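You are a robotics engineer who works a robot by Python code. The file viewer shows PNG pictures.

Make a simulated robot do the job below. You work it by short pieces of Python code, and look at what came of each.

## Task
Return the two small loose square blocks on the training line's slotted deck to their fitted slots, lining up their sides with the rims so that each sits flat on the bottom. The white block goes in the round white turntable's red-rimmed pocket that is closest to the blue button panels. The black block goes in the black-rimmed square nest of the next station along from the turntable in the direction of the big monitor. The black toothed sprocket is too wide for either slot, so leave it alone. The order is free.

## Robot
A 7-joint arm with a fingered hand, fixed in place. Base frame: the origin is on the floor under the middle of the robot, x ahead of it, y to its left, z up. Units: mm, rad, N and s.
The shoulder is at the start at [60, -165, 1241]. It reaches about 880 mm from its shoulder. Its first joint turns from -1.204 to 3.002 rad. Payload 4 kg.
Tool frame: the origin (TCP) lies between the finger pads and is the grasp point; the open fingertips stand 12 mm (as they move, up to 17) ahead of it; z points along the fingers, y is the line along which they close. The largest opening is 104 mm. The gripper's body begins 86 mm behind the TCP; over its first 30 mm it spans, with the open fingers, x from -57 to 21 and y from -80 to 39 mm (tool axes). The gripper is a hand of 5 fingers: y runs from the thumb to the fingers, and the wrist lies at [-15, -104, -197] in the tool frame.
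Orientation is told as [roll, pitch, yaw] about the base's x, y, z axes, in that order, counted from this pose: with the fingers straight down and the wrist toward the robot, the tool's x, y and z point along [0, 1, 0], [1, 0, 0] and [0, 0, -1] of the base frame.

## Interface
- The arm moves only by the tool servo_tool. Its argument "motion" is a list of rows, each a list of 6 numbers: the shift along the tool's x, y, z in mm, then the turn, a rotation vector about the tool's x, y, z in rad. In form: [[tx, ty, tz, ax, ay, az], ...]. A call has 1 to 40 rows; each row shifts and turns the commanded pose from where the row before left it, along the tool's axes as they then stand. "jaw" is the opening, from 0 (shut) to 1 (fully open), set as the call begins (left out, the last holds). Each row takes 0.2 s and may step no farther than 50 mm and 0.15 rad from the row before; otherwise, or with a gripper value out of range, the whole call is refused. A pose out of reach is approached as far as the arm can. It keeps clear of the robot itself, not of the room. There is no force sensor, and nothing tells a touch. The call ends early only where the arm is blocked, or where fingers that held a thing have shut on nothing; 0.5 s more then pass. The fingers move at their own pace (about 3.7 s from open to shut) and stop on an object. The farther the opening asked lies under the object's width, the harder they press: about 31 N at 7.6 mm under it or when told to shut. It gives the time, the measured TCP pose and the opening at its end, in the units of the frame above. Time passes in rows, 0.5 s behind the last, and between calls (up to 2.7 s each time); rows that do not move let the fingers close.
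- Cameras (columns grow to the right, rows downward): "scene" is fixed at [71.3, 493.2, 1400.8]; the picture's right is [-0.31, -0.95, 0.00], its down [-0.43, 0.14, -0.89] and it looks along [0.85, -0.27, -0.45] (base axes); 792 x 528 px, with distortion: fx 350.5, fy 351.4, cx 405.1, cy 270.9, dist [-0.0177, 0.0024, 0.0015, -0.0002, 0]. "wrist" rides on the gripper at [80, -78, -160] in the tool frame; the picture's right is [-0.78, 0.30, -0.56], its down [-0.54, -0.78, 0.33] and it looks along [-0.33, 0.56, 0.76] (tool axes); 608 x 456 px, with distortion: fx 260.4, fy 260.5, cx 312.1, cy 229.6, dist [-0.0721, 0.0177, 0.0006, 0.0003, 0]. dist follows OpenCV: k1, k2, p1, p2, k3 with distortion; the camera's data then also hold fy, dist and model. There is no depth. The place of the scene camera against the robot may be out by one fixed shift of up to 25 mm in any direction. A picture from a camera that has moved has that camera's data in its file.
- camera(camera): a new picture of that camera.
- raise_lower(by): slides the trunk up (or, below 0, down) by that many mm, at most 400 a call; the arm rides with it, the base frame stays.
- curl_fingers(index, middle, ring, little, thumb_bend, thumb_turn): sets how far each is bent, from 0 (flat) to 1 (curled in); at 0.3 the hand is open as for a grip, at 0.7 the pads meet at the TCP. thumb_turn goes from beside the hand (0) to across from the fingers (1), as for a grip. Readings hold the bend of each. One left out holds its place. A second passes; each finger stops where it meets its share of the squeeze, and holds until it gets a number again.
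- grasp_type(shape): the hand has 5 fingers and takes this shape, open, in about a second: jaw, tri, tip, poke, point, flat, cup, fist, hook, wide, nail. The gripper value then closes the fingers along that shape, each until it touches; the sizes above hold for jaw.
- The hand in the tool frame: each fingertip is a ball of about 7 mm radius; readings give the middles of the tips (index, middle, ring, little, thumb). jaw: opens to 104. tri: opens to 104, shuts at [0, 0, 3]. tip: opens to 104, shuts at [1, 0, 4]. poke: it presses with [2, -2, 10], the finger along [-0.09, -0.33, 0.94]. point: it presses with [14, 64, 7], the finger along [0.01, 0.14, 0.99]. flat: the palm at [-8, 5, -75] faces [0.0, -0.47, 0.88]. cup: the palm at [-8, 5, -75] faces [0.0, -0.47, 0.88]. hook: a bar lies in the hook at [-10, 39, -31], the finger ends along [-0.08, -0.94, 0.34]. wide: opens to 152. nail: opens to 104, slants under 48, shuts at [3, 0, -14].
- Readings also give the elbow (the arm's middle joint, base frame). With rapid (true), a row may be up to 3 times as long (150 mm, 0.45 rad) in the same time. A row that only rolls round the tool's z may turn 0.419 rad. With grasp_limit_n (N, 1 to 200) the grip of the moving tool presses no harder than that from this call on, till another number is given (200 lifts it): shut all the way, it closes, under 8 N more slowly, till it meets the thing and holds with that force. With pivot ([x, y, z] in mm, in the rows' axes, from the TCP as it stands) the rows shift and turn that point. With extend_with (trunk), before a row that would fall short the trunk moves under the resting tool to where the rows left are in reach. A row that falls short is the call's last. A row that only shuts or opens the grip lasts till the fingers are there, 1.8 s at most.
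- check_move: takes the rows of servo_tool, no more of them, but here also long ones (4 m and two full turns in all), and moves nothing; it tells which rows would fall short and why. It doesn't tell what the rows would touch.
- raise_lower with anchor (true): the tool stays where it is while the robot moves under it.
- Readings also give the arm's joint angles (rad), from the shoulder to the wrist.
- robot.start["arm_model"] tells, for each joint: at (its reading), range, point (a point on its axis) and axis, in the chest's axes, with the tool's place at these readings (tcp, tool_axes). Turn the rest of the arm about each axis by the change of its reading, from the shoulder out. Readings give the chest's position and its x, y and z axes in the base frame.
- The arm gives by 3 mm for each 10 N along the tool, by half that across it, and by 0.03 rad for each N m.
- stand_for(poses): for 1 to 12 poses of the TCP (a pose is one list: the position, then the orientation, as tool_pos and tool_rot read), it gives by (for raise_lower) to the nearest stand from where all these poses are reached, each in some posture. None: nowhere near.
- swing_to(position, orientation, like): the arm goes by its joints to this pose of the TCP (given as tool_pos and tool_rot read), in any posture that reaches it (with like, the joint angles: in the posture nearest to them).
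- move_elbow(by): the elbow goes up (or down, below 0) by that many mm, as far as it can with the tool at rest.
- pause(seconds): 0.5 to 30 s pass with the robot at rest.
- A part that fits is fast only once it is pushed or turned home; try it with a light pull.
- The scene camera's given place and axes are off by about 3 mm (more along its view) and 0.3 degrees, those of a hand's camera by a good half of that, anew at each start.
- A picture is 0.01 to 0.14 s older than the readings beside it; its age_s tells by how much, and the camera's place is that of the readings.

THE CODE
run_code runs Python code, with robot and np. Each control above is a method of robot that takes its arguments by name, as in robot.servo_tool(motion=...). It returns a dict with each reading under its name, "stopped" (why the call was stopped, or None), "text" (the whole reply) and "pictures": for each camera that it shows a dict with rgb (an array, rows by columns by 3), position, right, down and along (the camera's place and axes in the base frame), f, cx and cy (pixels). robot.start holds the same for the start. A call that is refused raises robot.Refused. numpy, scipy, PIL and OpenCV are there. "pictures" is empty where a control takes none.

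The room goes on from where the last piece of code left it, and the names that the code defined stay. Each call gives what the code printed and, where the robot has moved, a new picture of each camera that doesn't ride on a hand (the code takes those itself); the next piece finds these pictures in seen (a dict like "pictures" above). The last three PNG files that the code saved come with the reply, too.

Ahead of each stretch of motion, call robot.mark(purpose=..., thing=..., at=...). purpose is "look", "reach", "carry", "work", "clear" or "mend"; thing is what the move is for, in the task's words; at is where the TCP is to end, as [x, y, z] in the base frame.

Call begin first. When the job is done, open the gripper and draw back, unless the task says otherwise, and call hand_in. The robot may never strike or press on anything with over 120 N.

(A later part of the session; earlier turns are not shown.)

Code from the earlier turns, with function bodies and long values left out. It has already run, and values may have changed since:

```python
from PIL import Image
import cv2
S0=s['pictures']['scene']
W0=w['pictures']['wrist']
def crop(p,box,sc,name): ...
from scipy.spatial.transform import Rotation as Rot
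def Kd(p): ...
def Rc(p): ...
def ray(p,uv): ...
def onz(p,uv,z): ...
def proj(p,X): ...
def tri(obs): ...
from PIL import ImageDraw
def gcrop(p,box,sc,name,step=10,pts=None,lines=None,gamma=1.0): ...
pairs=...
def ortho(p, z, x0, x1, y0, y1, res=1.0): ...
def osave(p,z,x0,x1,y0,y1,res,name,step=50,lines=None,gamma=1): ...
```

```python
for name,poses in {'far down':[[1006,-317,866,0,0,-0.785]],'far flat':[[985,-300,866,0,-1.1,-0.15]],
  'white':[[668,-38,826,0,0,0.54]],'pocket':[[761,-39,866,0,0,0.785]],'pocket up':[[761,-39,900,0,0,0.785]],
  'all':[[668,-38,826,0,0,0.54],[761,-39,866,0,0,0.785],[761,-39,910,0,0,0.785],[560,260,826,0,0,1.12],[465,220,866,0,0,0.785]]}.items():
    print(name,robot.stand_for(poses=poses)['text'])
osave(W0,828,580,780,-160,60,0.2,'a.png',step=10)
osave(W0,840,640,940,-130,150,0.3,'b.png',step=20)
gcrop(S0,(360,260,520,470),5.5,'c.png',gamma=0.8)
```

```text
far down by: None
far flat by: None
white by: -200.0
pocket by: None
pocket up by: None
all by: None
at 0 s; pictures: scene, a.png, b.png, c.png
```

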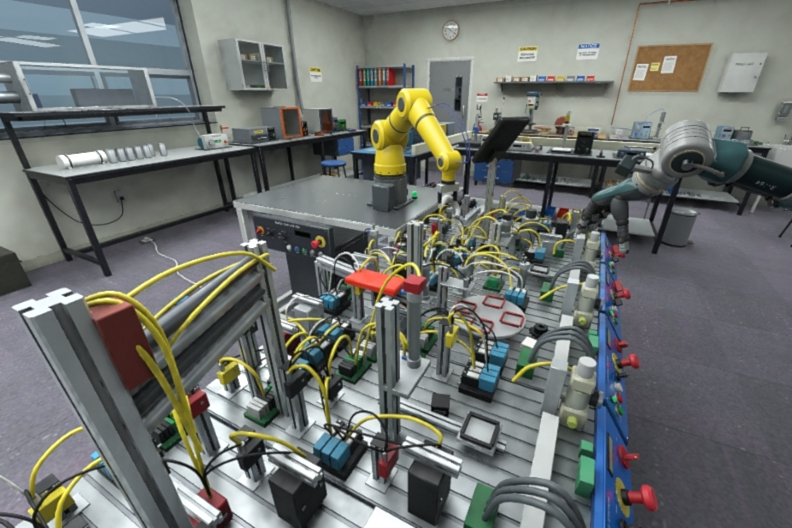

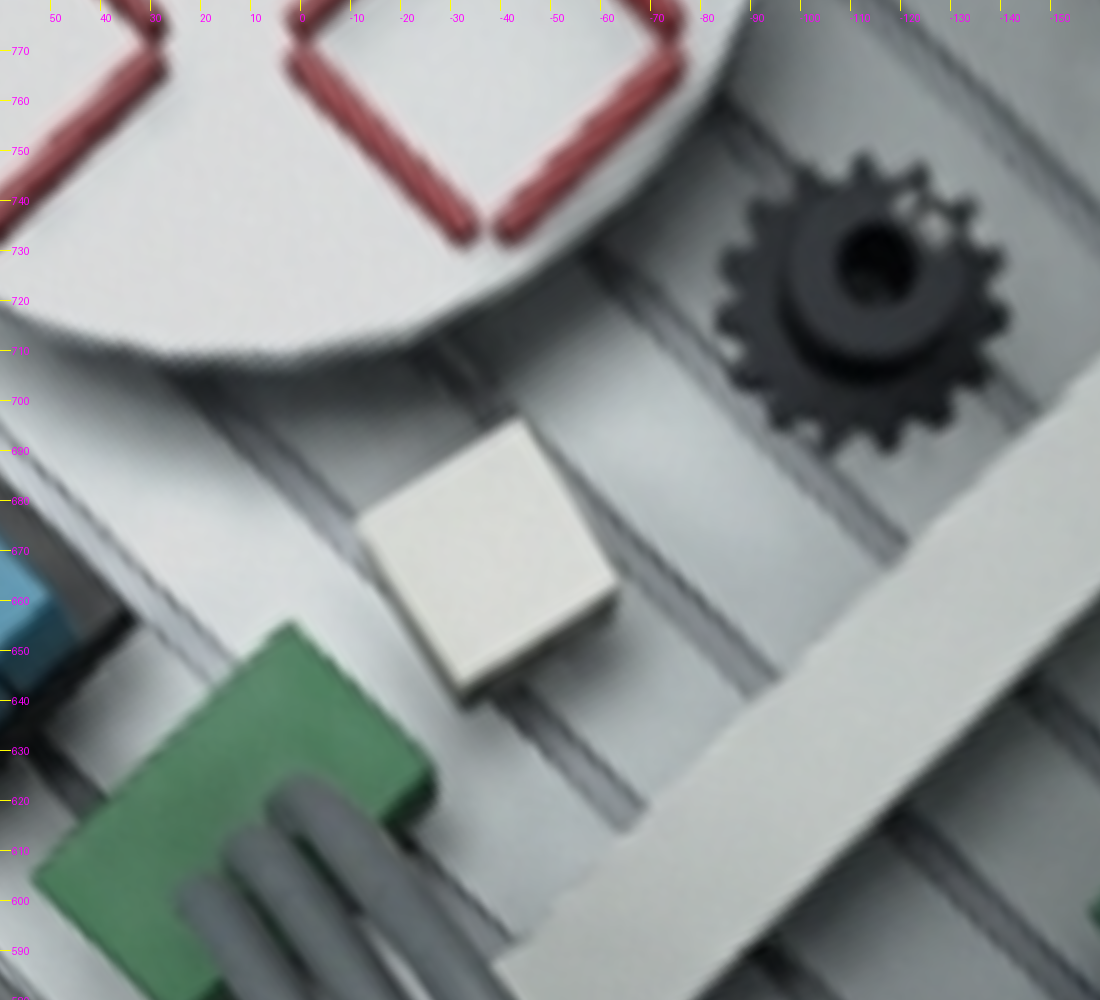

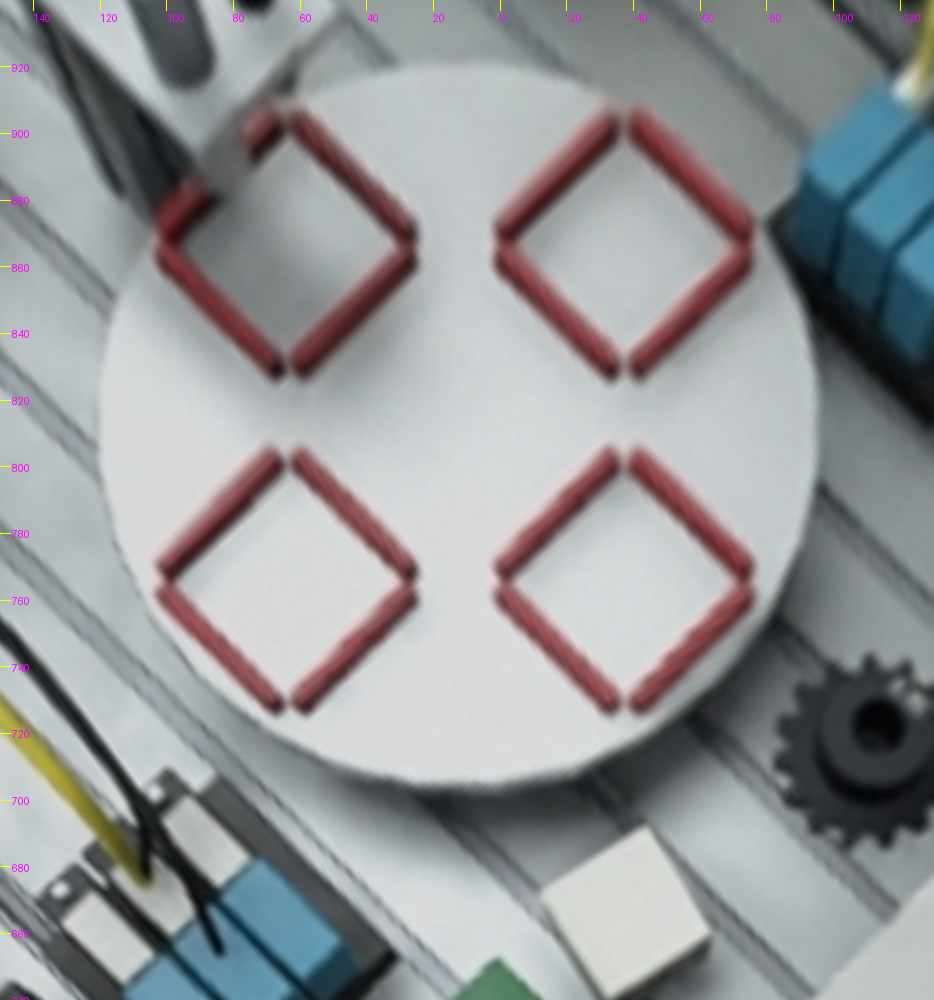

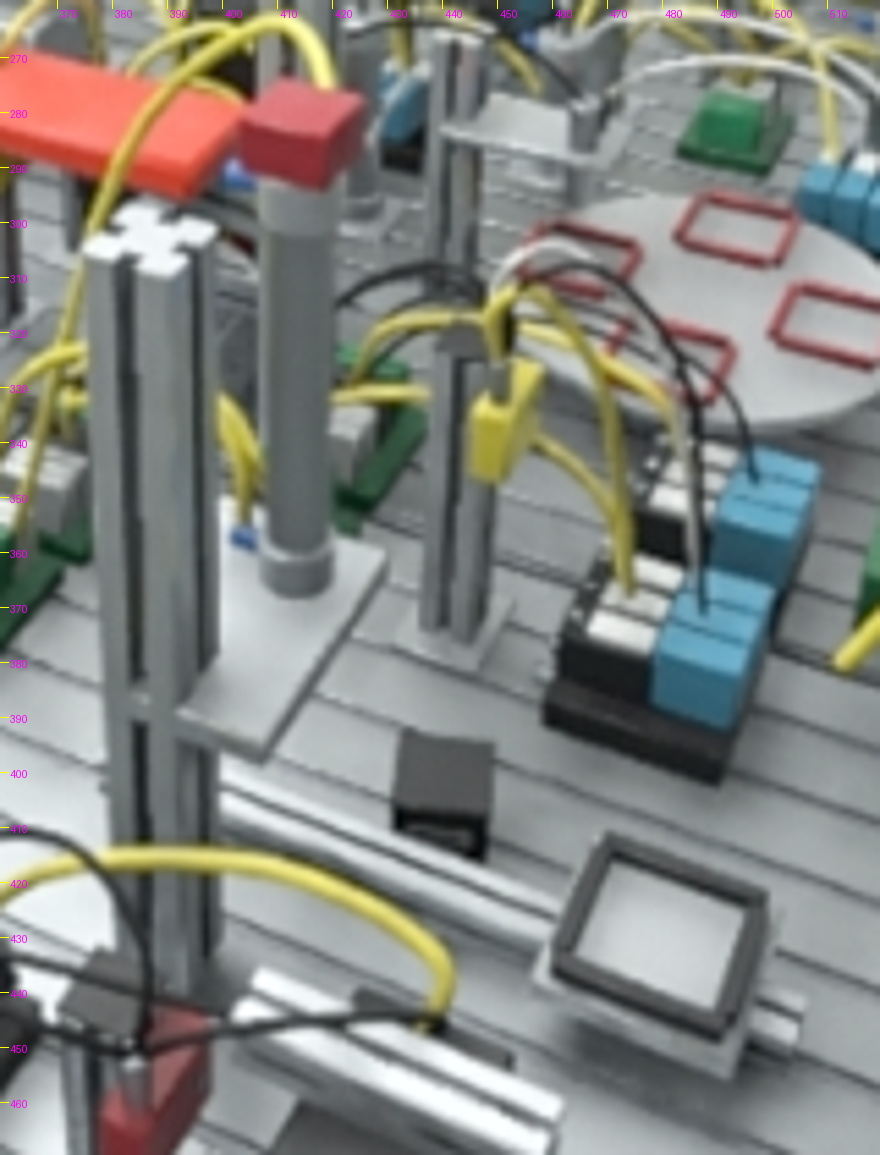

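```python
from scipy.optimize import least_squares
AM=robot.start['arm_model']
R0=np.array([[0,1,0],[1,0,0],[0,0,-1.]]).T
def RofE(e): return Rot.from_euler('xyz',e).as_matrix()@R0
def EofR(R): return Rot.from_matrix(R@R0.T).as_euler('xyz')
q0=np.array(AM['at']);Pj=np.array(AM['point']);Aj=np.array(AM['axis']);Aj/=np.linalg.norm(Aj,axis=1)[:,None];rng=np.array(AM['range'])
CH=np.array(robot.start['chest position']);CA=np.array(robot.start['chest axes']).T
def fk(q,dz=0):
    R=np.eye(3);t=np.zeros(3);pts=[]
    for i in range(7):
        pts.append(R@Pj[i]+t)
        Ri=Rot.from_rotvec(Aj[i]*(q[i]-q0[i])).as_matrix()
        t=t+R@(Pj[i]-Ri@Pj[i]);R=R@Ri
    c=CH+[0,0,dz]
    return CA@(R@np.array(AM['tcp'])+t)+c, CA@R@np.array(AM['tool_axes']).T, np.array(pts)@CA.T+c
def ik(p,R,dz,qs=None):
    qs=q0 if qs is None else np.array(qs)
    def f(q):
        a,B,_=fk(q,dz); return np.r_[a-p,200*Rot.from_matrix(B@R.T).as_rotvec(),0.5*(q-qs)]
    r=least_squares(f,np.clip(qs,rng[:,0]+1e-3,rng[:,1]-1e-3),bounds=(rng[:,0],rng[:,1])); return r.x,np.linalg.norm(r.fun[:6])
print(fk(q0))
for yaw in (45,-45):
  for pitch in (0,-5,-10,-15,-20):
    for roll in (0,-10,10):
        e=np.radians([roll,pitch,yaw])
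        q,err=ik(np.array([764,-38,866.]),RofE(e),-200)
        print(yaw,pitch,roll,q,round(err,1),robot.stand_for(poses=[[764,-38,866,*e],[764,-38,895,*e]])['text'])
```

```text
(array([ 610.22, -119.86, 1145.05]), array([[-0.,  1.,  0.],
       [ 1.,  0., -0.],
       [-0.,  0., -1.]]), array([[  59.7 ,  -94.9 , 1241.91],
       [  59.7 , -164.9 , 1241.93],
       [ 134.61, -234.1 , 1242.94],
       [ 322.23, -381.53, 1251.23],
       [ 392.22, -310.1 , 1281.1 ],
       [ 505.6 , -134.75, 1342.22],
       [ 538.67, -134.75, 1298.32]]))
45 0 0 [ 1.71  0.39 -1.81  1.09 -1.57  0.75 -3.  ] 51.9 by: None
45 0 -10 [ 1.8   0.35 -2.    1.12 -1.57  0.66 -3.  ] 36.1 by: -100.0
45 0 10 [ 1.6   0.42 -1.6   1.06 -1.57  0.85 -3.  ] 66.0 by: None
45 -5 0 [ 1.7   0.43 -1.82  1.14 -1.57  0.65 -3.  ] 47.0 by: None
45 -5 -10 [ 1.8   0.38 -2.01  1.15 -1.57  0.57 -3.  ] 29.3 by: -100.0
45 -5 10 [ 1.59  0.46 -1.61  1.11 -1.57  0.75 -3.  ] 62.9 by: None
45 -10 0 [ 1.7   0.47 -1.84  1.17 -1.57  0.55 -3.  ] 42.5 by: -200.0
45 -10 -10 [ 1.8   0.42 -2.02  1.18 -1.57  0.47 -3.  ] 23.0 by: -200.0
45 -10 10 [ 1.59  0.5  -1.63  1.15 -1.57  0.65 -3.  ] 60.3 by: None
45 -15 0 [ 1.7   0.5  -1.87  1.21 -1.57  0.44 -3.  ] 38.4 by: -200.0
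45 -15 -10 [ 1.79  0.45 -2.04  1.21 -1.57  0.37 -3.  ] 17.2 by: -200.0
45 -15 10 [ 1.58  0.53 -1.66  1.2  -1.57  0.54 -3.  ] 58.2 by: None
45 -20 0 [ 1.69  0.53 -1.89  1.24 -1.57  0.33 -3.  ] 34.7 by: -200.0
45 -20 -10 [ 1.78  0.48 -2.06  1.23 -1.57  0.26 -3.  ] 11.8 by: -200.0
45 -20 10 [ 1.58  0.56 -1.69  1.24 -1.57  0.43 -3.  ] 56.4 by: -200.0
-45 0 0 [ 1.58 -0.05 -1.47  0.51 -2.28  1.48 -1.79] 0.0 by: None
-45 0 -10 [ 1.6  -0.26 -1.49  0.12 -2.3   1.44 -2.01] 12.2 by: None
-45 0 10 [ 1.53  0.13 -1.41  0.84 -2.33  1.45 -1.58] 0.0 by: -100.0
-45 -5 0 [ 1.57 -0.02 -1.5   0.62 -2.35  1.5  -1.7 ] 0.0 by: None
-45 -5 -10 [ 1.59 -0.28 -1.55  0.12 -2.33  1.44 -1.96] 7.1 by: None
-45 -5 10 [ 1.52  0.14 -1.44  0.91 -2.42  1.47 -1.53] 0.0 by: -200.0
-45 -10 0 [ 1.56 -0.   -1.53  0.7  -2.43  1.52 -1.64] 0.0 by: None
-45 -10 -10 [ 1.57 -0.31 -1.6   0.12 -2.37  1.43 -1.91] 2.7 by: None
-45 -10 10 [ 1.51  0.15 -1.47  0.96 -2.5   1.48 -1.48] 0.0 by: -200.0
-45 -15 0 [ 1.55  0.   -1.56  0.76 -2.5   1.54 -1.58] 0.0 by: -200.0
-45 -15 -10 [ 1.56 -0.25 -1.64  0.27 -2.43  1.49 -1.81] 0.0 by: None
-45 -15 10 [ 1.5   0.15 -1.49  1.01 -2.58  1.5  -1.44] 0.0 by: -200.0
-45 -20 0 [ 1.54  0.01 -1.59  0.81 -2.57  1.56 -1.53] 0.0 by: -200.0
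-45 -20 -10 [ 1.55 -0.21 -1.67  0.4  -2.5   1.53 -1.72] 0.0 by: None
-45 -20 10 [ 1.49  0.14 -1.52  1.04 -2.67  1.52 -1.4 ] 0.0 by: -200.0
at 0 s; pictures: scene
```

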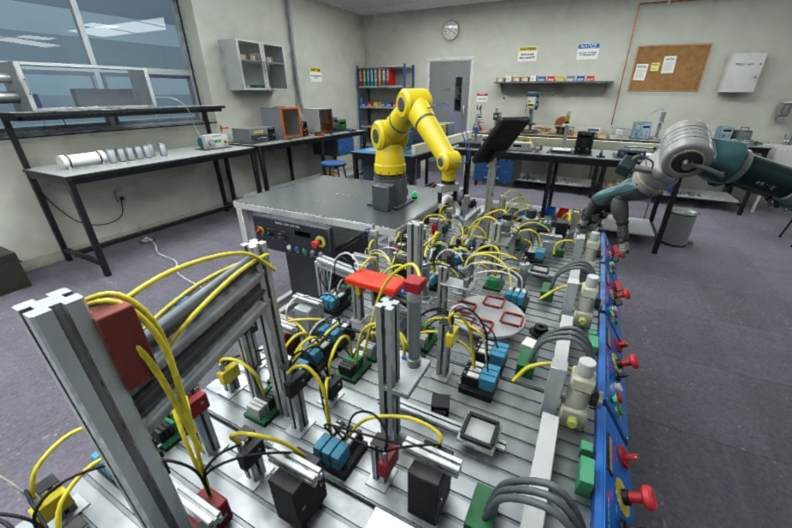

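```python
st=robot.start
P=np.array(st['tool_pos']);R=RofE(st['tool_rot'])
tips=np.array(st['fingertips'])@R.T+P
def planeview(p,o,ax,ay,xr,yr,res,name,step=10,gamma=0.7,pts=None):
    xs=np.arange(xr[0],xr[1],res); ys=np.arange(yr[0],yr[1],res)
    Y,X=np.meshgrid(ys,xs,indexing='ij'); Pp=o+X.reshape(-1,1)*ax+Y.reshape(-1,1)*ay
    K,d=Kd(p); Xc=(Pp-p['position'])@Rc(p); x=Xc[:,0]/Xc[:,2]; y=Xc[:,1]/Xc[:,2]; r2=x*x+y*y
    k=1+d[0]*r2+d[1]*r2*r2
    u=K[0,0]*(x*k+2*d[2]*x*y+d[3]*(r2+2*x*x))+K[0,2]; v=K[1,1]*(y*k+d[2]*(r2+2*y*y)+2*d[3]*x*y)+K[1,2]
    a=cv2.remap(p['rgb'],u.reshape(X.shape).astype(np.float32),v.reshape(X.shape).astype(np.float32),cv2.INTER_CUBIC)
    im=Image.fromarray((255*(a/255.)**gamma).astype(np.uint8)); dd=ImageDraw.Draw(im)
    for t in range(int(np.ceil(xr[0]/step)*step),int(xr[1]),step):
        c=(t-xr[0])/res; dd.line([(c,0),(c,10)],fill=(255,255,0)); dd.text((c,12),str(t),fill=(255,0,255))
    for t in range(int(np.ceil(yr[0]/step)*step),int(yr[1]),step):
        c=(t-yr[0])/res; dd.line([(0,c),(10,c)],fill=(255,255,0)); dd.text((12,c-5),str(t),fill=(255,0,255))
    if pts is not None:
        for a_,b_,r_ in pts:
            c=(a_-xr[0])/res;e=(b_-yr[0])/res;r_/=res; dd.ellipse([c-r_,e-r_,c+r_,e+r_],outline=(0,255,0))
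    im.save(name)
planeview(S0,P+3*R[:,0],R[:,1],R[:,2],(-200,100),(-280,30),0.3,'a.png',step=20,pts=[(t[1],t[2],7) for t in st['fingertips']])
gcrop(W0,(240,170,440,400),5,'b.png',pts=proj(W0,tips),gamma=0.7)
rs=np.random.RandomState(0)
def sols(p,R,dz,n=14):
    out=[]
    for fam in (np.array([1.585,0.5,-1.29,1.3,-2.0,1.3,-2.2]),np.array([1.585,0.5,-1.29,1.3,1.1,-1.3,0.94])):
        for q3 in (-0.5,-1.0,-1.5,-2.0):
            s=fam.copy(); s[2]=q3
            def f(q):
                a,B,_=fk(q,dz); return np.r_[a-p,200*Rot.from_matrix(B@R.T).as_rotvec(),300*(q[2]-q3)]
            r=least_squares(f,s,bounds=(rng[:,0],rng[:,1])); e=np.linalg.norm(r.fun)
            if e<15: out.append((r.x,round(e,1),fk(r.x,dz)[2][3].round()))
    return out
for name,p,yaws in (('white',[669,-38,826],(31,-59)),('pocket',[764,-38,875],(45,-45)),('black',[560,260,826],(64,-26)),('nest',[465,220,866],(45,-45))):
    for y in yaws:
        print(name,y)
        for s_ in sols(np.array(p,float),RofE([0,0,np.radians(y)]),-150): print('   ',*s_)
```

```text
white 31
    [ 1.1   0.46 -1.    1.38 -2.19  1.17 -2.94] 0.0 [ 342. -302.  960.]
    [ 1.4   0.55 -1.5   1.38 -1.93  0.91 -2.78] 0.0 [ 356. -326. 1042.]
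    [ 1.7   0.5  -2.    1.38 -1.66  0.63 -2.69] 0.0 [ 365. -312. 1124.]
    [ 0.87  0.22 -0.5   1.38  0.62 -1.41 -0.05] 0.0 [ 325. -231.  889.]
    [ 1.1   0.46 -1.    1.38  0.95 -1.16  0.2 ] 0.0 [ 342. -302.  960.]
    [ 1.4   0.55 -1.5   1.38  1.21 -0.91  0.36] 0.0 [ 356. -326. 1042.]
    [ 1.7   0.5  -2.    1.38  1.48 -0.63  0.45] 0.0 [ 365. -313. 1124.]
white -59
    [ 1.15  0.08 -1.    1.09 -2.86  1.91 -1.49] 0.8 [ 375. -174.  963.]
    [ 1.41  0.16 -1.5   1.09 -2.34  1.77 -1.24] 0.0 [ 394. -200. 1038.]
    [ 1.67  0.11 -2.    1.09 -1.87  1.53 -1.09] 0.0 [ 399. -185. 1118.]
    [ 0.95 -0.14 -0.5   1.09 -0.33 -1.91  1.32] 0.0 [ 343. -109.  912.]
    [ 1.15  0.08 -1.    1.09  0.27 -1.92  1.65] 0.0 [ 375. -174.  963.]
    [ 1.41  0.16 -1.5   1.09  0.8  -1.77  1.9 ] 0.0 [ 394. -200. 1038.]
    [ 1.67  0.11 -2.    1.09  1.27 -1.53  2.05] 0.0 [ 399. -185. 1118.]
pocket 45
    [ 1.29  0.07 -0.5   0.59  0.86 -1.26 -0.58] 0.0 [ 391. -180. 1014.]
    [ 1.39  0.18 -1.    0.59  1.32 -1.13 -0.51] 0.0 [ 393. -208. 1040.]
    [ 1.52  0.22 -1.5   0.59  1.79 -0.98 -0.51] 0.0 [ 395. -220. 1076.]
    [ 1.66  0.2  -2.    0.59  2.31 -0.85 -0.59] 0.0 [ 396. -213. 1113.]
pocket -45
    [ 1.4  -0.09 -1.    0.51 -2.79  1.51 -1.86] 0.0 [ 394. -117. 1045.]
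    [ 1.52 -0.05 -1.5   0.51 -2.29  1.43 -1.75] 0.0 [ 398. -128. 1077.]
    [ 1.65 -0.07 -2.    0.51 -1.8   1.31 -1.68] 0.0 [ 397. -122. 1109.]
    [ 1.31 -0.18 -0.5   0.51 -0.15 -1.52  1.15] 0.0 [ 386.  -93. 1024.]
    [ 1.4  -0.09 -1.    0.51  0.35 -1.51  1.28] 0.0 [ 394. -117. 1045.]
    [ 1.52 -0.05 -1.5   0.51  0.85 -1.43  1.39] 0.0 [ 398. -128. 1076.]
    [ 1.65 -0.07 -2.    0.51  1.34 -1.31  1.46] 0.0 [ 397. -122. 1109.]
black 64
    [ 1.38 -0.03 -1.5   1.18 -1.87  0.92 -3.  ] 3.8 [ 393. -133. 1028.]
    [ 1.7  -0.1  -2.    1.17 -1.36  0.58 -3.  ] 2.0 [ 395. -114. 1127.]
    [ 0.82 -0.4  -0.5   1.16  0.39 -1.45 -0.39] 0.0 [298. -23. 894.]
    [ 1.07 -0.14 -1.    1.16  0.87 -1.23 -0.08] 0.0 [358. -99. 941.]
    [ 1.38 -0.04 -1.5   1.16  1.3  -0.92  0.1 ] 0.0 [ 393. -131. 1029.]
    [ 1.7  -0.1  -2.    1.16  1.81 -0.58  0.11] 0.0 [ 395. -113. 1126.]
black -26
    [ 1.35 -0.4  -1.5   0.92 -2.46  1.68 -1.42] 1.2 [ 358.  -14. 1028.]
    [ 1.69 -0.4  -1.99  1.01 -1.85  1.39 -1.2 ] 11.1 [ 364.  -15. 1120.]
    [ 1.35 -0.4  -1.5   0.92  0.68 -1.68  1.73] 1.2 [ 358.  -14. 1028.]
    [ 1.69 -0.4  -1.99  1.01  1.29 -1.39  1.94] 11.0 [ 364.  -15. 1120.]
nest 45
    [ 0.92 -0.05 -1.    1.74 -2.59  1.6  -2.65] 0.0 [ 337. -131.  897.]
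    [ 1.42  0.12 -1.5   1.74 -2.2   1.22 -2.24] 0.0 [ 396. -184. 1041.]
    [ 1.91  0.02 -2.    1.74 -1.95  0.75 -1.94] 0.0 [ 383. -155. 1197.]
    [ 0.92 -0.05 -1.    1.74  0.56 -1.6   0.49] 0.0 [ 337. -131.  897.]
    [ 1.42  0.12 -1.5   1.74  0.94 -1.22  0.9 ] 0.0 [ 396. -184. 1041.]
    [ 1.91  0.02 -2.    1.74  1.19 -0.75  1.2 ] 0.0 [ 383. -155. 1197.]
nest -45
    [ 1.91 -0.4  -2.    1.3  -1.54  1.61 -0.74] 2.7 [ 351.  -15. 1186.]
    [ 1.91 -0.4  -2.    1.3   1.6  -1.61  2.41] 2.7 [ 351.  -15. 1186.]
at 0 s; pictures: a.png, b.png
```

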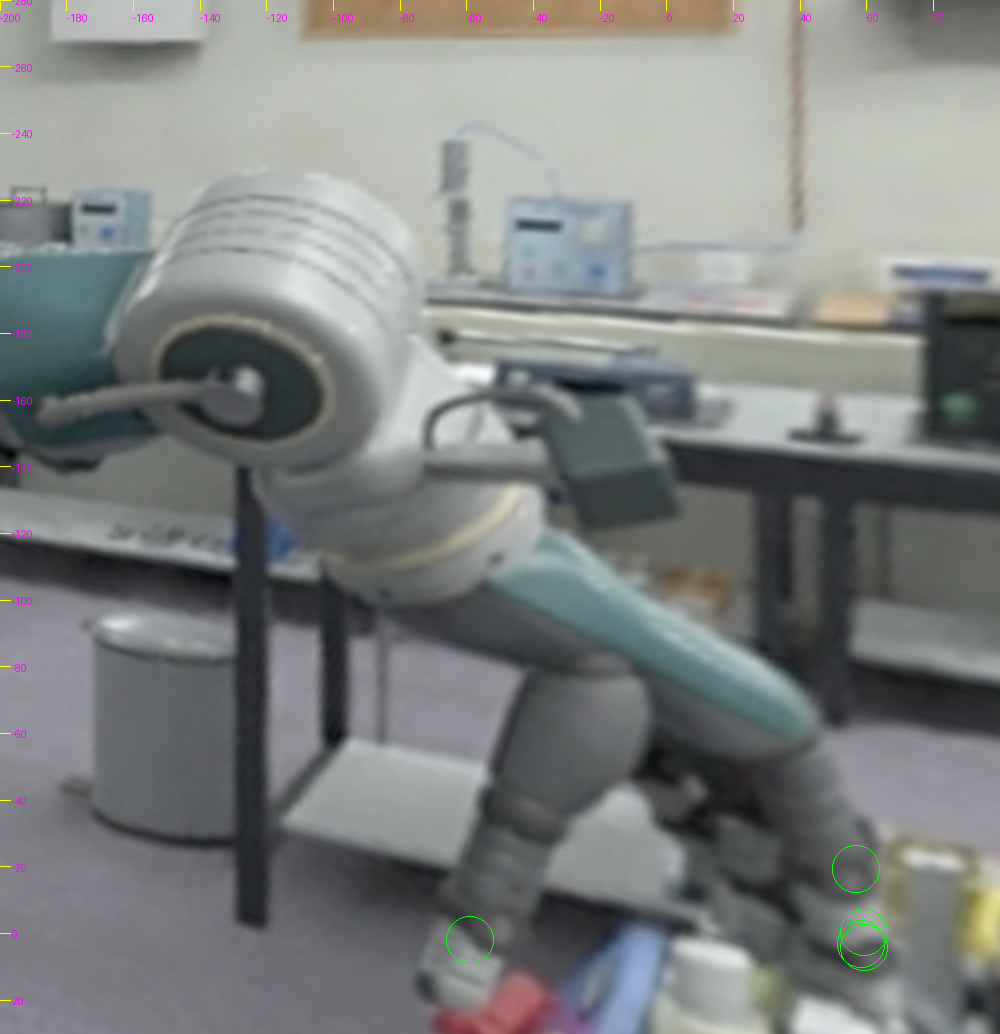

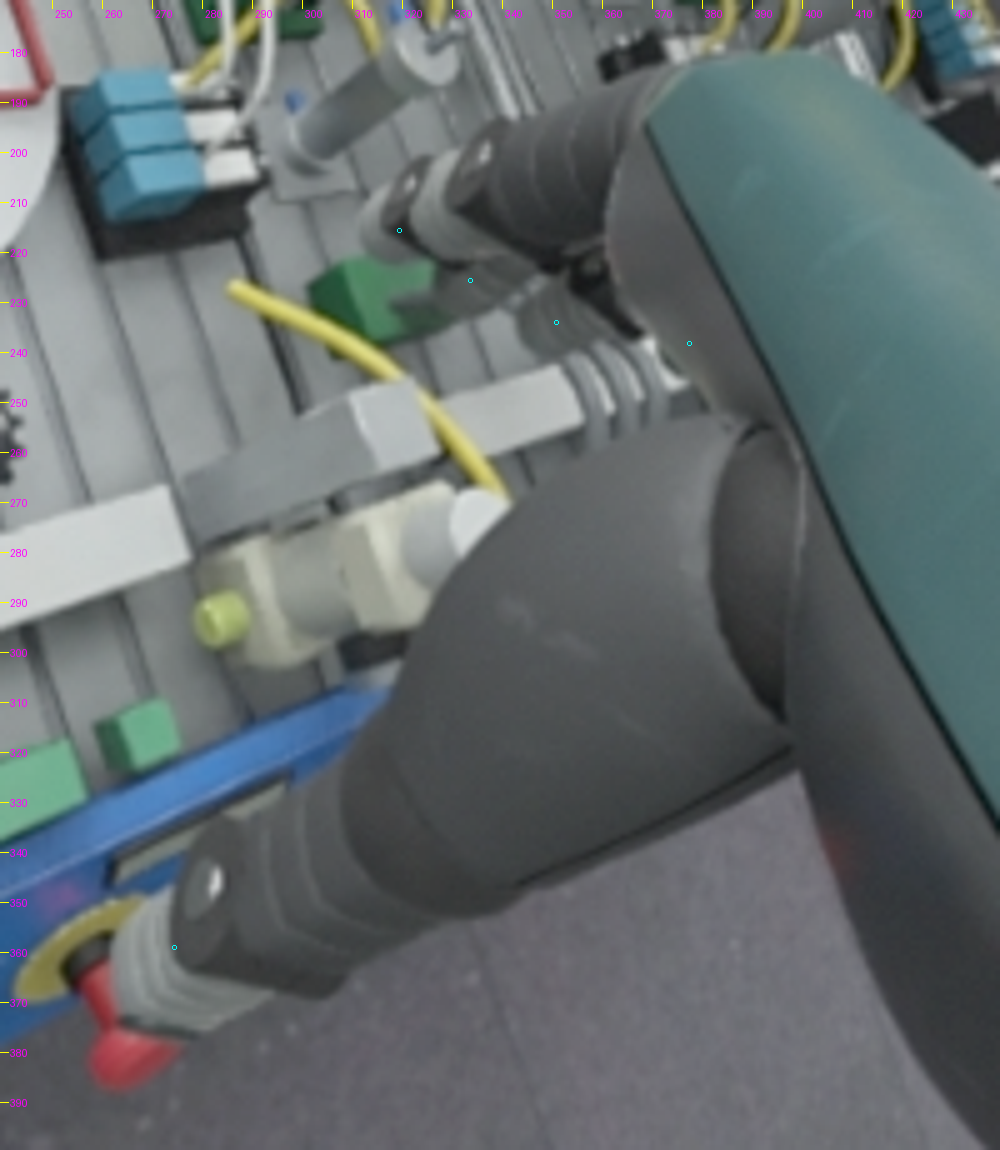

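```python
def rows_path(P0,Rs,wps):
    rows=[];P_=np.array(P0,float);R_=Rs
    for p,Rn in wps:
        rows.append([*(R_.T@(np.array(p)-P_)),*Rot.from_matrix(R_.T@Rn).as_rotvec()]);P_=np.array(p,float);R_=Rn
    return [[float(v) for v in r] for r in rows]
def RY(yaw,tilt=0,side=0):
    # tilt>0: fingers point forward (toward tool +y); side>0: fingers point toward tool +x
    return RofE([0,0,np.radians(yaw)])@Rot.from_rotvec([-np.radians(tilt),0,0]).as_matrix()@Rot.from_rotvec([0,np.radians(side),0]).as_matrix()
print(RY(0,10)[:,2],RY(0,0,10)[:,2])
for dz in (-100,-150,-200):
  for tilt in (0,8):
    u=np.array([0,0,-dz])
    wps=[([666,-38,900]+u,RY(31,tilt)),([666,-38,838]+u,RY(31,tilt)),([666,-38,910]+u,RY(31,tilt)),([759,-38,910]+u,RY(-45,tilt)),([759,-38,878]+u,RY(-45,tilt)),([740,-38,950]+u,RY(-45,tilt)),([560,200,1000]+u,RY(50)),([560,260,900]+u,RY(64)),([560,260,838]+u,RY(64)),([465,220,900]+u,RY(45))]
    print(dz,tilt,robot.check_move(motion=rows_path(P,R,wps))['text'])
```

```text
[ 0.17  0.   -0.98] [ 0.    0.17 -0.98]
-100 0 every row is in reach
fingertips at the last pose, as now bent (base frame): [[501.0, 267.0, 998.0], [514.0, 256.0, 997.0], [526.0, 244.0, 1001.0], [535.0, 232.0, 1020.0], [422.0, 180.0, 999.0]]
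-100 8 every row is in reach
fingertips at the last pose, as now bent (base frame): [[501.0, 267.0, 998.0], [513.0, 256.0, 997.0], [525.0, 244.0, 1001.0], [535.0, 232.0, 1020.0], [422.0, 180.0, 999.0]]
-150 0 every row is in reach
fingertips at the last pose, as now bent (base frame): [[501.0, 267.0, 1048.0], [513.0, 256.0, 1047.0], [525.0, 244.0, 1051.0], [535.0, 232.0, 1070.0], [422.0, 180.0, 1049.0]]
-150 8 every row is in reach
fingertips at the last pose, as now bent (base frame): [[501.0, 267.0, 1048.0], [513.0, 256.0, 1047.0], [525.0, 244.0, 1051.0], [535.0, 232.0, 1070.0], [422.0, 180.0, 1049.0]]
-200 0 every row is in reach
fingertips at the last pose, as now bent (base frame): [[501.0, 267.0, 1098.0], [513.0, 256.0, 1097.0], [525.0, 244.0, 1101.0], [535.0, 232.0, 1120.0], [422.0, 180.0, 1099.0]]
-200 8 every row is in reach
fingertips at the last pose, as now bent (base frame): [[501.0, 267.0, 1098.0], [513.0, 256.0, 1097.0], [525.0, 244.0, 1101.0], [535.0, 232.0, 1120.0], [422.0, 180.0, 1099.0]]
at 0 s; pictures: scene
```

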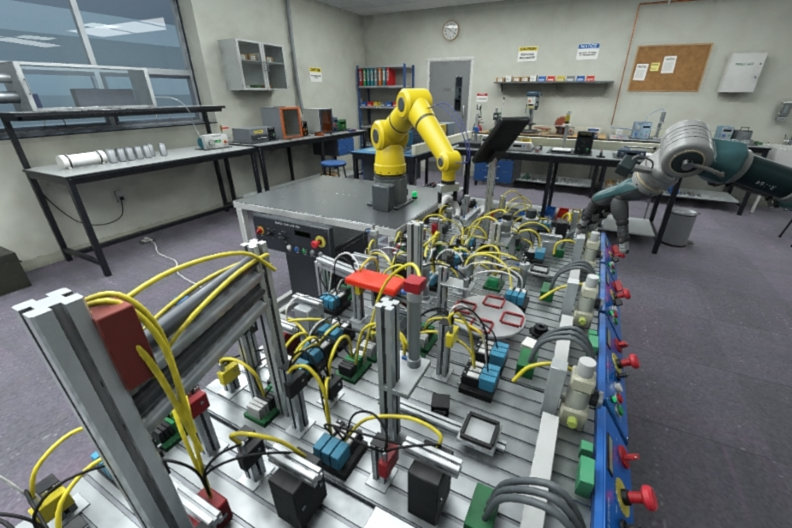

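```python
robot.mark(purpose='reach',thing='white block',at=[666,-38,838])
r=robot.raise_lower(by=-140)
r=robot.grasp_type(shape='tri'); print(r['text']); cur=r
def shot():
    return robot.camera(camera='wrist')['pictures']['wrist'], robot.camera(camera='scene')['pictures']['scene']
W1,S1=shot(); st1=cur
crop(W1,(0,0,608,456),2,'a.png')
```

```text
time_s: 3.1
tool_pos: [614.8, -124.0, 1001.4]
tool_rot: [0.0, 0.002, 0.001]
opening: 102.2
shape: tri
bend: [0.31, 0.3, 0.93, 0.92, 0.3, 0.97]
fingertips: [[8.8, 58.3, 3.2], [-9.2, 58.8, 4.4], [-24.7, -5.8, -52.1], [-36.6, -7.7, -56.1], [0.6, -59.0, 2.0]]
joint angles: [1.587, 0.747, -1.293, 1.731, -2.042, 1.478, -2.199]
elbow: [324.1, -384.6, 1111.6]
trunk travel left (down, up): [-596.0, 314.0]
chest position: [3.9, -2.4, 1101.9]
chest axes: [[1.0, 0.0, -0.0029], [0.0, 1.0, 0.0025], [0.0029, -0.0025, 1.0]]
at 3 s; pictures: scene, a.png
```

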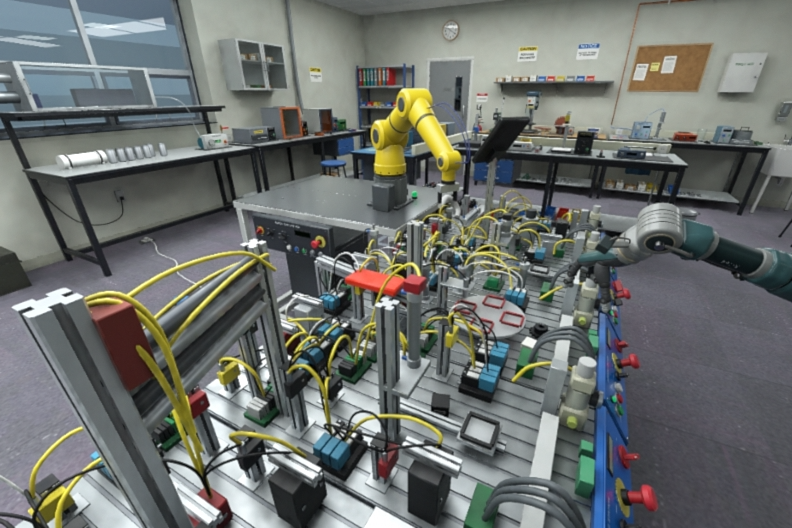

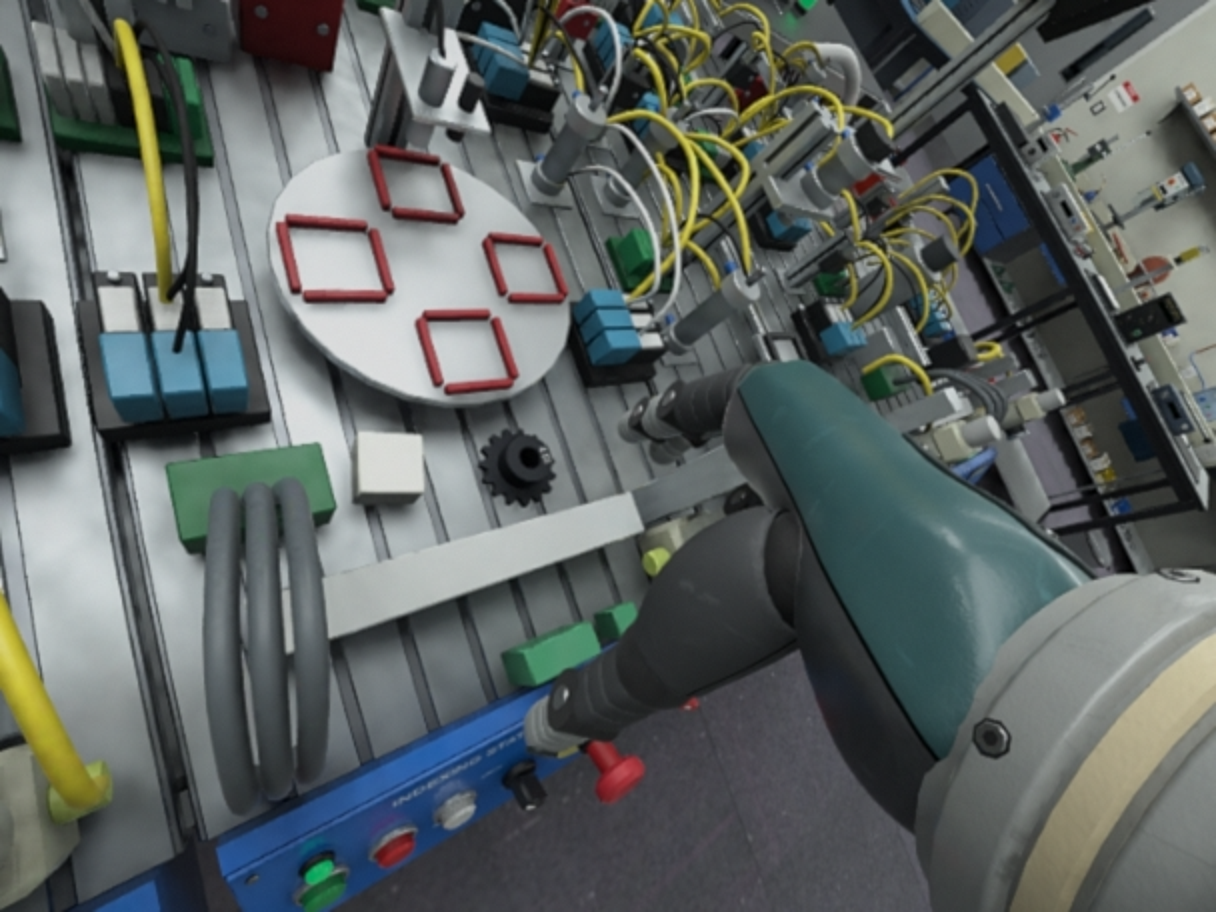

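```python
def sweep(pa,pb,uv,half,zs,res=0.5):
    out=[]
    for z in zs:
        c=onz(pa,uv,z)
        A=ortho(pa,z,c[0]-half,c[0]+half,c[1]-half,c[1]+half,res).astype(np.float32);B=ortho(pb,z,c[0]-half,c[0]+half,c[1]-half,c[1]+half,res).astype(np.float32)
        A=A-cv2.GaussianBlur(A,(0,0),10);B=B-cv2.GaussianBlur(B,(0,0),10)
        out.append((A*B).sum()/np.sqrt((A*A).sum()*(B*B).sum()))
    i=int(np.argmax(out)); return onz(pa,uv,zs[i]),round(float(out[i]),3)
zs=np.arange(780,880,1.)
for n,uv,h in (('white',(195,231),26),('pocket',(234,175),40),('pocketL',(167,128),40),('pocketR',(263,134),35),('deck',(205,345),30),('deck2',(292,222),22),('deck3',(45,290),30),('deck4',(135,65),30)):
    print(n,*sweep(W1,W0,uv,h,zs))
gcrop(W1,(150,140,290,290),7,'a.png')
gcrop(S1,(540,195,690,320),7,'b.png',gamma=0.7)
```

```text
white [656.91 -37.79 871.  ] 0.869
pocket [747.7  -38.04 876.  ] 0.944
pocketL [749.61  56.98 875.  ] 0.892
pocketR [843.9  -37.81 873.  ] 0.94
deck [ 558.91 -111.82  845.  ] 0.734
deck2 [ 770.28 -151.21  829.  ] 0.944
deck3 [547.5  57.  787. ] 0.617
deck4 [824.57 151.01 850.  ] 0.888
at 3 s; pictures: a.png, b.png
```

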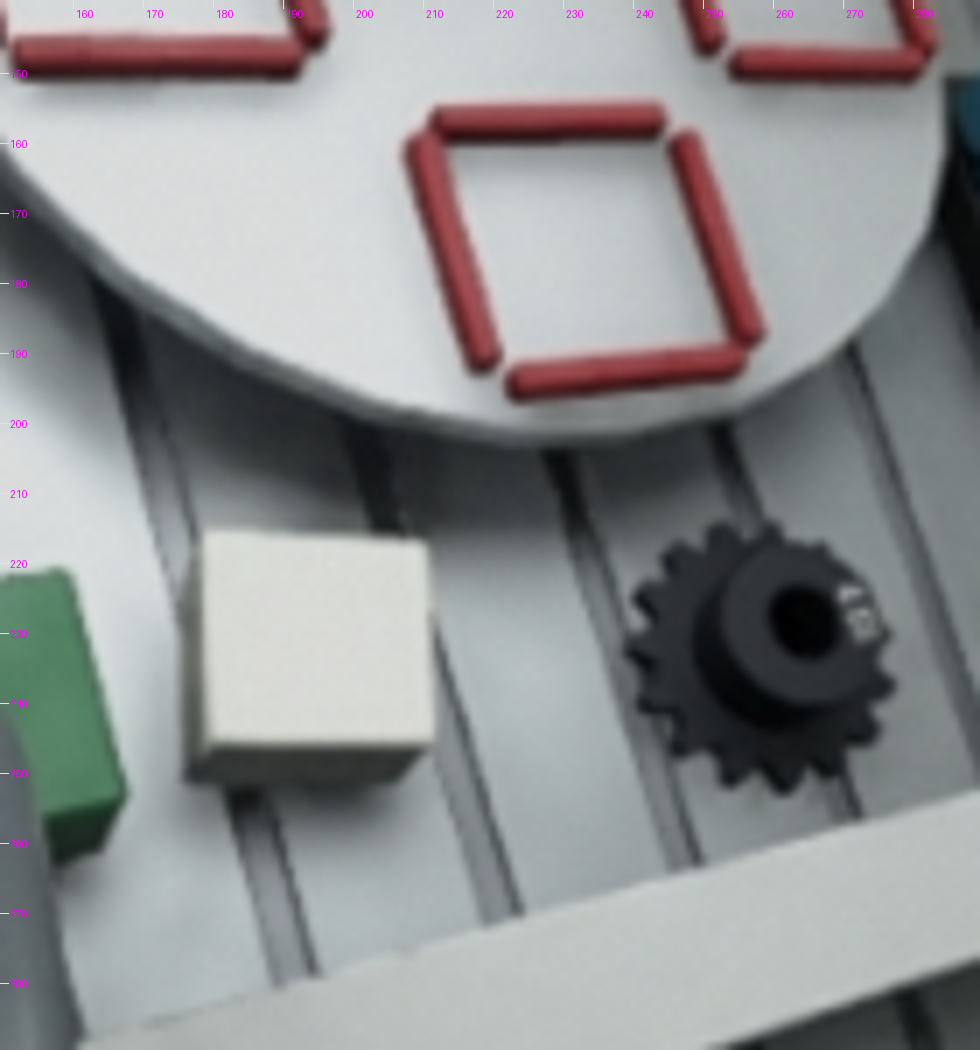

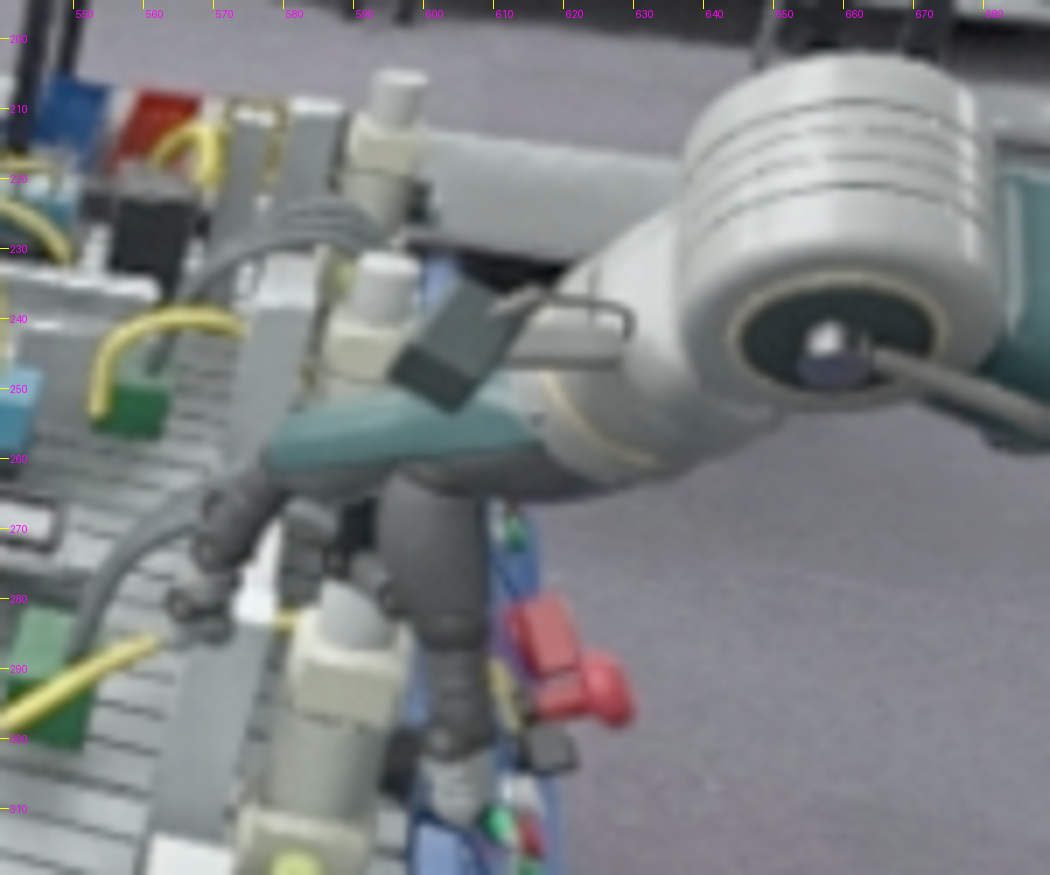

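```python
from scipy.ndimage import map_coordinates
def fit_pocket(p,c,z=860,ang=45.,s=50.):
    rgb=p['rgb'].astype(float); red=rgb[...,0]-0.5*(rgb[...,1]+rgb[...,2])
    uv=proj(p,[[c[0]+a,c[1]+b,z] for a,b in((48,0),(-48,0),(0,48),(0,-48))])
    u0,v0=np.floor(uv.min(0)).astype(int);u1,v1=np.ceil(uv.max(0)).astype(int)
    U,V=np.meshgrid(np.arange(max(u0,0),min(u1,rgb.shape[1])),np.arange(max(v0,0),min(v1,rgb.shape[0])));U=U.ravel();V=V.ravel()
    K,d=Kd(p);n=cv2.undistortPointsIter(np.stack([U,V],1).astype(float)[:,None],K,d,None,None,(3,50,1e-9))[:,0]
    r=np.c_[n,np.ones(len(n))]@Rc(p).T;X=p['position']+r*((z-p['position'][2])/r[:,2])[:,None]
    m=(abs(X[:,0]-c[0])+abs(X[:,1]-c[1]))<46;X=X[m,:2];val=red[V[m],U[m]]
    def f(t):
        a=np.radians(t[2]);D=X-t[:2];x=abs(D@[np.cos(a),np.sin(a)]);y=abs(D@[-np.sin(a),np.cos(a)])
        d1=np.hypot(x-t[3]/2,np.maximum(y-t[3]/2+4,0));d2=np.hypot(y-t[3]/2,np.maximum(x-t[3]/2+4,0))
        return t[4]*np.exp(-(np.minimum(d1,d2)/t[5])**2)+t[6]-val
    t=least_squares(f,[c[0],c[1],ang,s,70,4,-2]).x
    return t,proj(p,[t[0],t[1],z])[0]
obs={}
for nm,uvs in {'pF':{'S':(511.5,318.3),'W0':(207,214),'W1':(233,175)},'pR':{'S':(493.5,300.7),'W0':(233,177.5),'W1':(263,134)},'pL':{'W0':(156,182),'W1':(167,128)},'pB':{'W0':(188,147),'W1':(208,91)}}.items():
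    obs[nm]={}
    for k,uv in uvs.items():
        p={'S':S0,'W0':W0,'W1':W1}[k]
        t,c=fit_pocket(p,onz(p,uv,860)); obs[nm][k]=c; print(nm,k,t,c)
    print(tri([(W0,obs[nm]['W0']),(W1,obs[nm]['W1'])]))
for top,bot in (((178.7,245.7),(175.5,251.2)),((211.3,245.5),(204,251.7))):
    T=onz(W1,top,860);o,r_=ray(W1,bot);t=((T-o)[:2]@r_[:2])/(r_[:2]@r_[:2]);print(T,o+t*r_)
for a,b in (((189.6,247.7),(210.5,216.7)),((189.6,270),(211.3,245.5)),((164.5,271),(178.7,245.7)),((164.5,247.7),(178.2,215.3))):
    print(tri([(W0,a),(W1,b)]))
P=np.array(cur['tool_pos']);R=RofE(cur['tool_rot'])
planeview(S1,P+3*R[:,0],R[:,1],R[:,2],(-200,100),(-280,40),0.3,'a.png',step=20,pts=[(t[1],t[2],7) for t in cur['fingertips']])
```

```text
pF S [737.36 -24.42  45.53  51.2   50.01   7.02  -2.3 ] [511.63 318.23]
pF W0 [756.3  -37.34  45.06  54.08  66.83   4.04  -4.95] [207.75 213.45]
pF W1 [760.71 -36.87  45.01  54.52  83.58   3.97  -6.45] [233.9  173.97]
(array([747.01, -37.44, 878.67]), [np.float64(0.179857469309313), np.float64(0.17985746930931928)])
pR S [831.64 -24.27  44.93  50.51  43.82   7.49  -0.41] [493.57 300.85]
pR W0 [853.21 -37.31  45.02  53.84  64.86   4.63  -6.66] [233.08 177.02]
pR W1 [858.73 -36.83  44.89  54.35  73.93   4.78  -5.77] [262.91 133.3 ]
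(array([841.61, -37.37, 876.2 ]), [np.float64(0.18728505639294257), np.float64(0.18728505639293744)])
pL W0 [756.45  59.78  45.1   54.02  58.93   3.8   -2.85] [156.64 181.48]
pL W1 [761.12  61.1   45.01  54.59  76.99   3.83  -5.19] [168.03 128.32]
(array([747.49,  55.13, 878.33]), [np.float64(0.37974403295296083), np.float64(0.37974403295291814)])
pB W0 [853.46  59.76  44.54  54.07  50.67   4.49  -5.97] [188.88 146.55]
pB W1 [858.91  61.14  44.14  54.55  60.05   4.6   -4.81] [208.31  91.53]
(array([842.29,  55.91, 875.67]), [np.float64(0.17540746222390613), np.float64(0.17540746222391718)])
[636.85 -32.09 860.  ] [636.81 -31.79 836.68]
[656.08 -61.88 860.  ] [656.33 -60.16 828.37]
(array([682.87, -43.61, 869.25]), [np.float64(0.5622732752960233), np.float64(0.5622732752960148)])
(array([650.55, -61.75, 873.96]), [np.float64(0.7274371666775673), np.float64(0.7274371666775786)])
(array([630.41, -32.85, 879.8 ]), [np.float64(0.02594695837819716), np.float64(0.025946958378184407)])
(array([663.27, -13.48, 869.68]), [np.float64(0.11383166081617616), np.float64(0.11383166081622297)])
at 3 s; pictures: a.png
```

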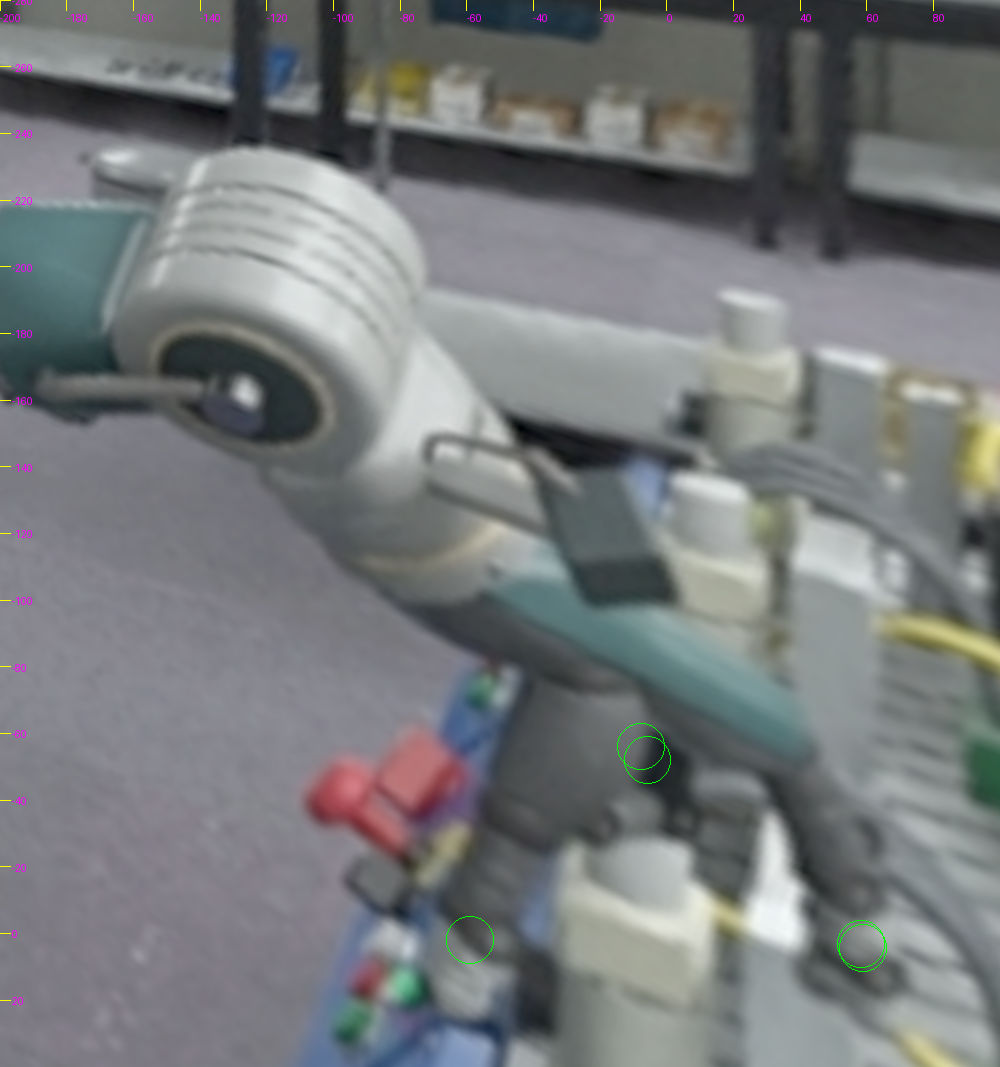

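```python
sift=cv2.SIFT_create(6000,contrastThreshold=0.02)
handmask=np.full((456,608),255,np.uint8)
cv2.fillPoly(handmask,[np.array([(305,200),(372,175),(412,175),(545,283),(608,280),(608,456),(455,456),(450,410),(395,330),(280,385),(255,375),(262,345),(320,280),(355,250),(310,235)])],0)
def feats(p):
    if 'ft' not in p:
        g=cv2.resize(cv2.cvtColor(p['rgb'],cv2.COLOR_RGB2GRAY),None,fx=2,fy=2,interpolation=cv2.INTER_CUBIC)
        m=cv2.resize(handmask,None,fx=2,fy=2) if p['rgb'].shape[0]==456 else None
        k,d=sift.detectAndCompute(g,m); p['ft']=((np.array([q.pt for q in k])-0.25+0.5)/2-0.5,d)
    return p['ft']
def nrm(p,uv):
    K,d=Kd(p);n=cv2.undistortPointsIter(np.array(uv,float).reshape(-1,1,2),K,d,None,None,(3,50,1e-9))[:,0]
    r=np.c_[n,np.ones(len(n))];return r/np.linalg.norm(r,axis=1)[:,None]
def match(pa,pb,th=3):
    (ka,da),(kb,db)=feats(pa),feats(pb)
    ms=[m for m,n in cv2.BFMatcher().knnMatch(da,db,k=2) if m.distance<0.75*n.distance]
    A=ka[[m.queryIdx for m in ms]];B=kb[[m.trainIdx for m in ms]]
    ra=nrm(pa,A)@Rc(pa).T;rb=nrm(pb,B)@Rc(pb).T;t=pb['position']-pa['position']
    n=np.cross(t,ra);n/=np.linalg.norm(n,axis=1)[:,None];e=(n*rb).sum(1)*260
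    ok=abs(e)<th;return A[ok],B[ok],e[ok]
A,B,e=match(W0,W1);print(len(A),e.mean(),e.std())
X=np.array([tri([(W0,a),(W1,b)])[0] for a,b in zip(A,B)])
im=Image.fromarray(W1['rgb']).resize((1824,1368),Image.BICUBIC);d=ImageDraw.Draw(im)
for b,x,ee in zip(B,X,e):
    d.ellipse([b[0]*3-1,b[1]*3-1,b[0]*3+3,b[1]*3+3],fill=(255,0,255));d.text((b[0]*3+4,b[1]*3),'%d'%x[2],fill=(255,0,255))
im.save('a.png')
def relfit(pa,pb,A,B):
    na=nrm(pa,A)@Rc(pa).T;nb=nrm(pb,B)@Rc(pb).T;t0=pb['position']-pa['position']
    def f(x):
        rb=Rot.from_rotvec(x[:3]).apply(nb);n=np.cross(t0+x[3:],na);n/=np.linalg.norm(n,axis=1)[:,None]
        return np.r_[(n*rb).sum(1)*260/0.3,x[:3]/0.01,x[3:]/2]
    r=least_squares(f,np.zeros(6),loss='soft_l1');C=np.linalg.inv(r.jac.T@r.jac);return r.x*[1e3,1e3,1e3,1,1,1],np.sqrt(np.diag(C))*[1e3,1e3,1e3,1,1,1],np.median(abs(r.fun))*0.3
print(relfit(W0,W1,A,B)); print(W0['position'],W1['position'],Rot.from_matrix(Rc(W1)@Rc(W0).T).as_rotvec()*1e3)
```

```text
353 -0.17562007586786718 0.9369264308263084
(array([ 0.66,  1.54,  0.59, -2.06, -0.84,  0.  ]), array([1.13, 0.7 , 0.12, 0.25, 0.37, 2.  ]), np.float64(0.17997213545804966))
[ 536.5  -44.1 1302.4] [ 538.2  -43.3 1163.3] [ 1.75 -0.77 -0.78]
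at 3 s; pictures: a.png
```

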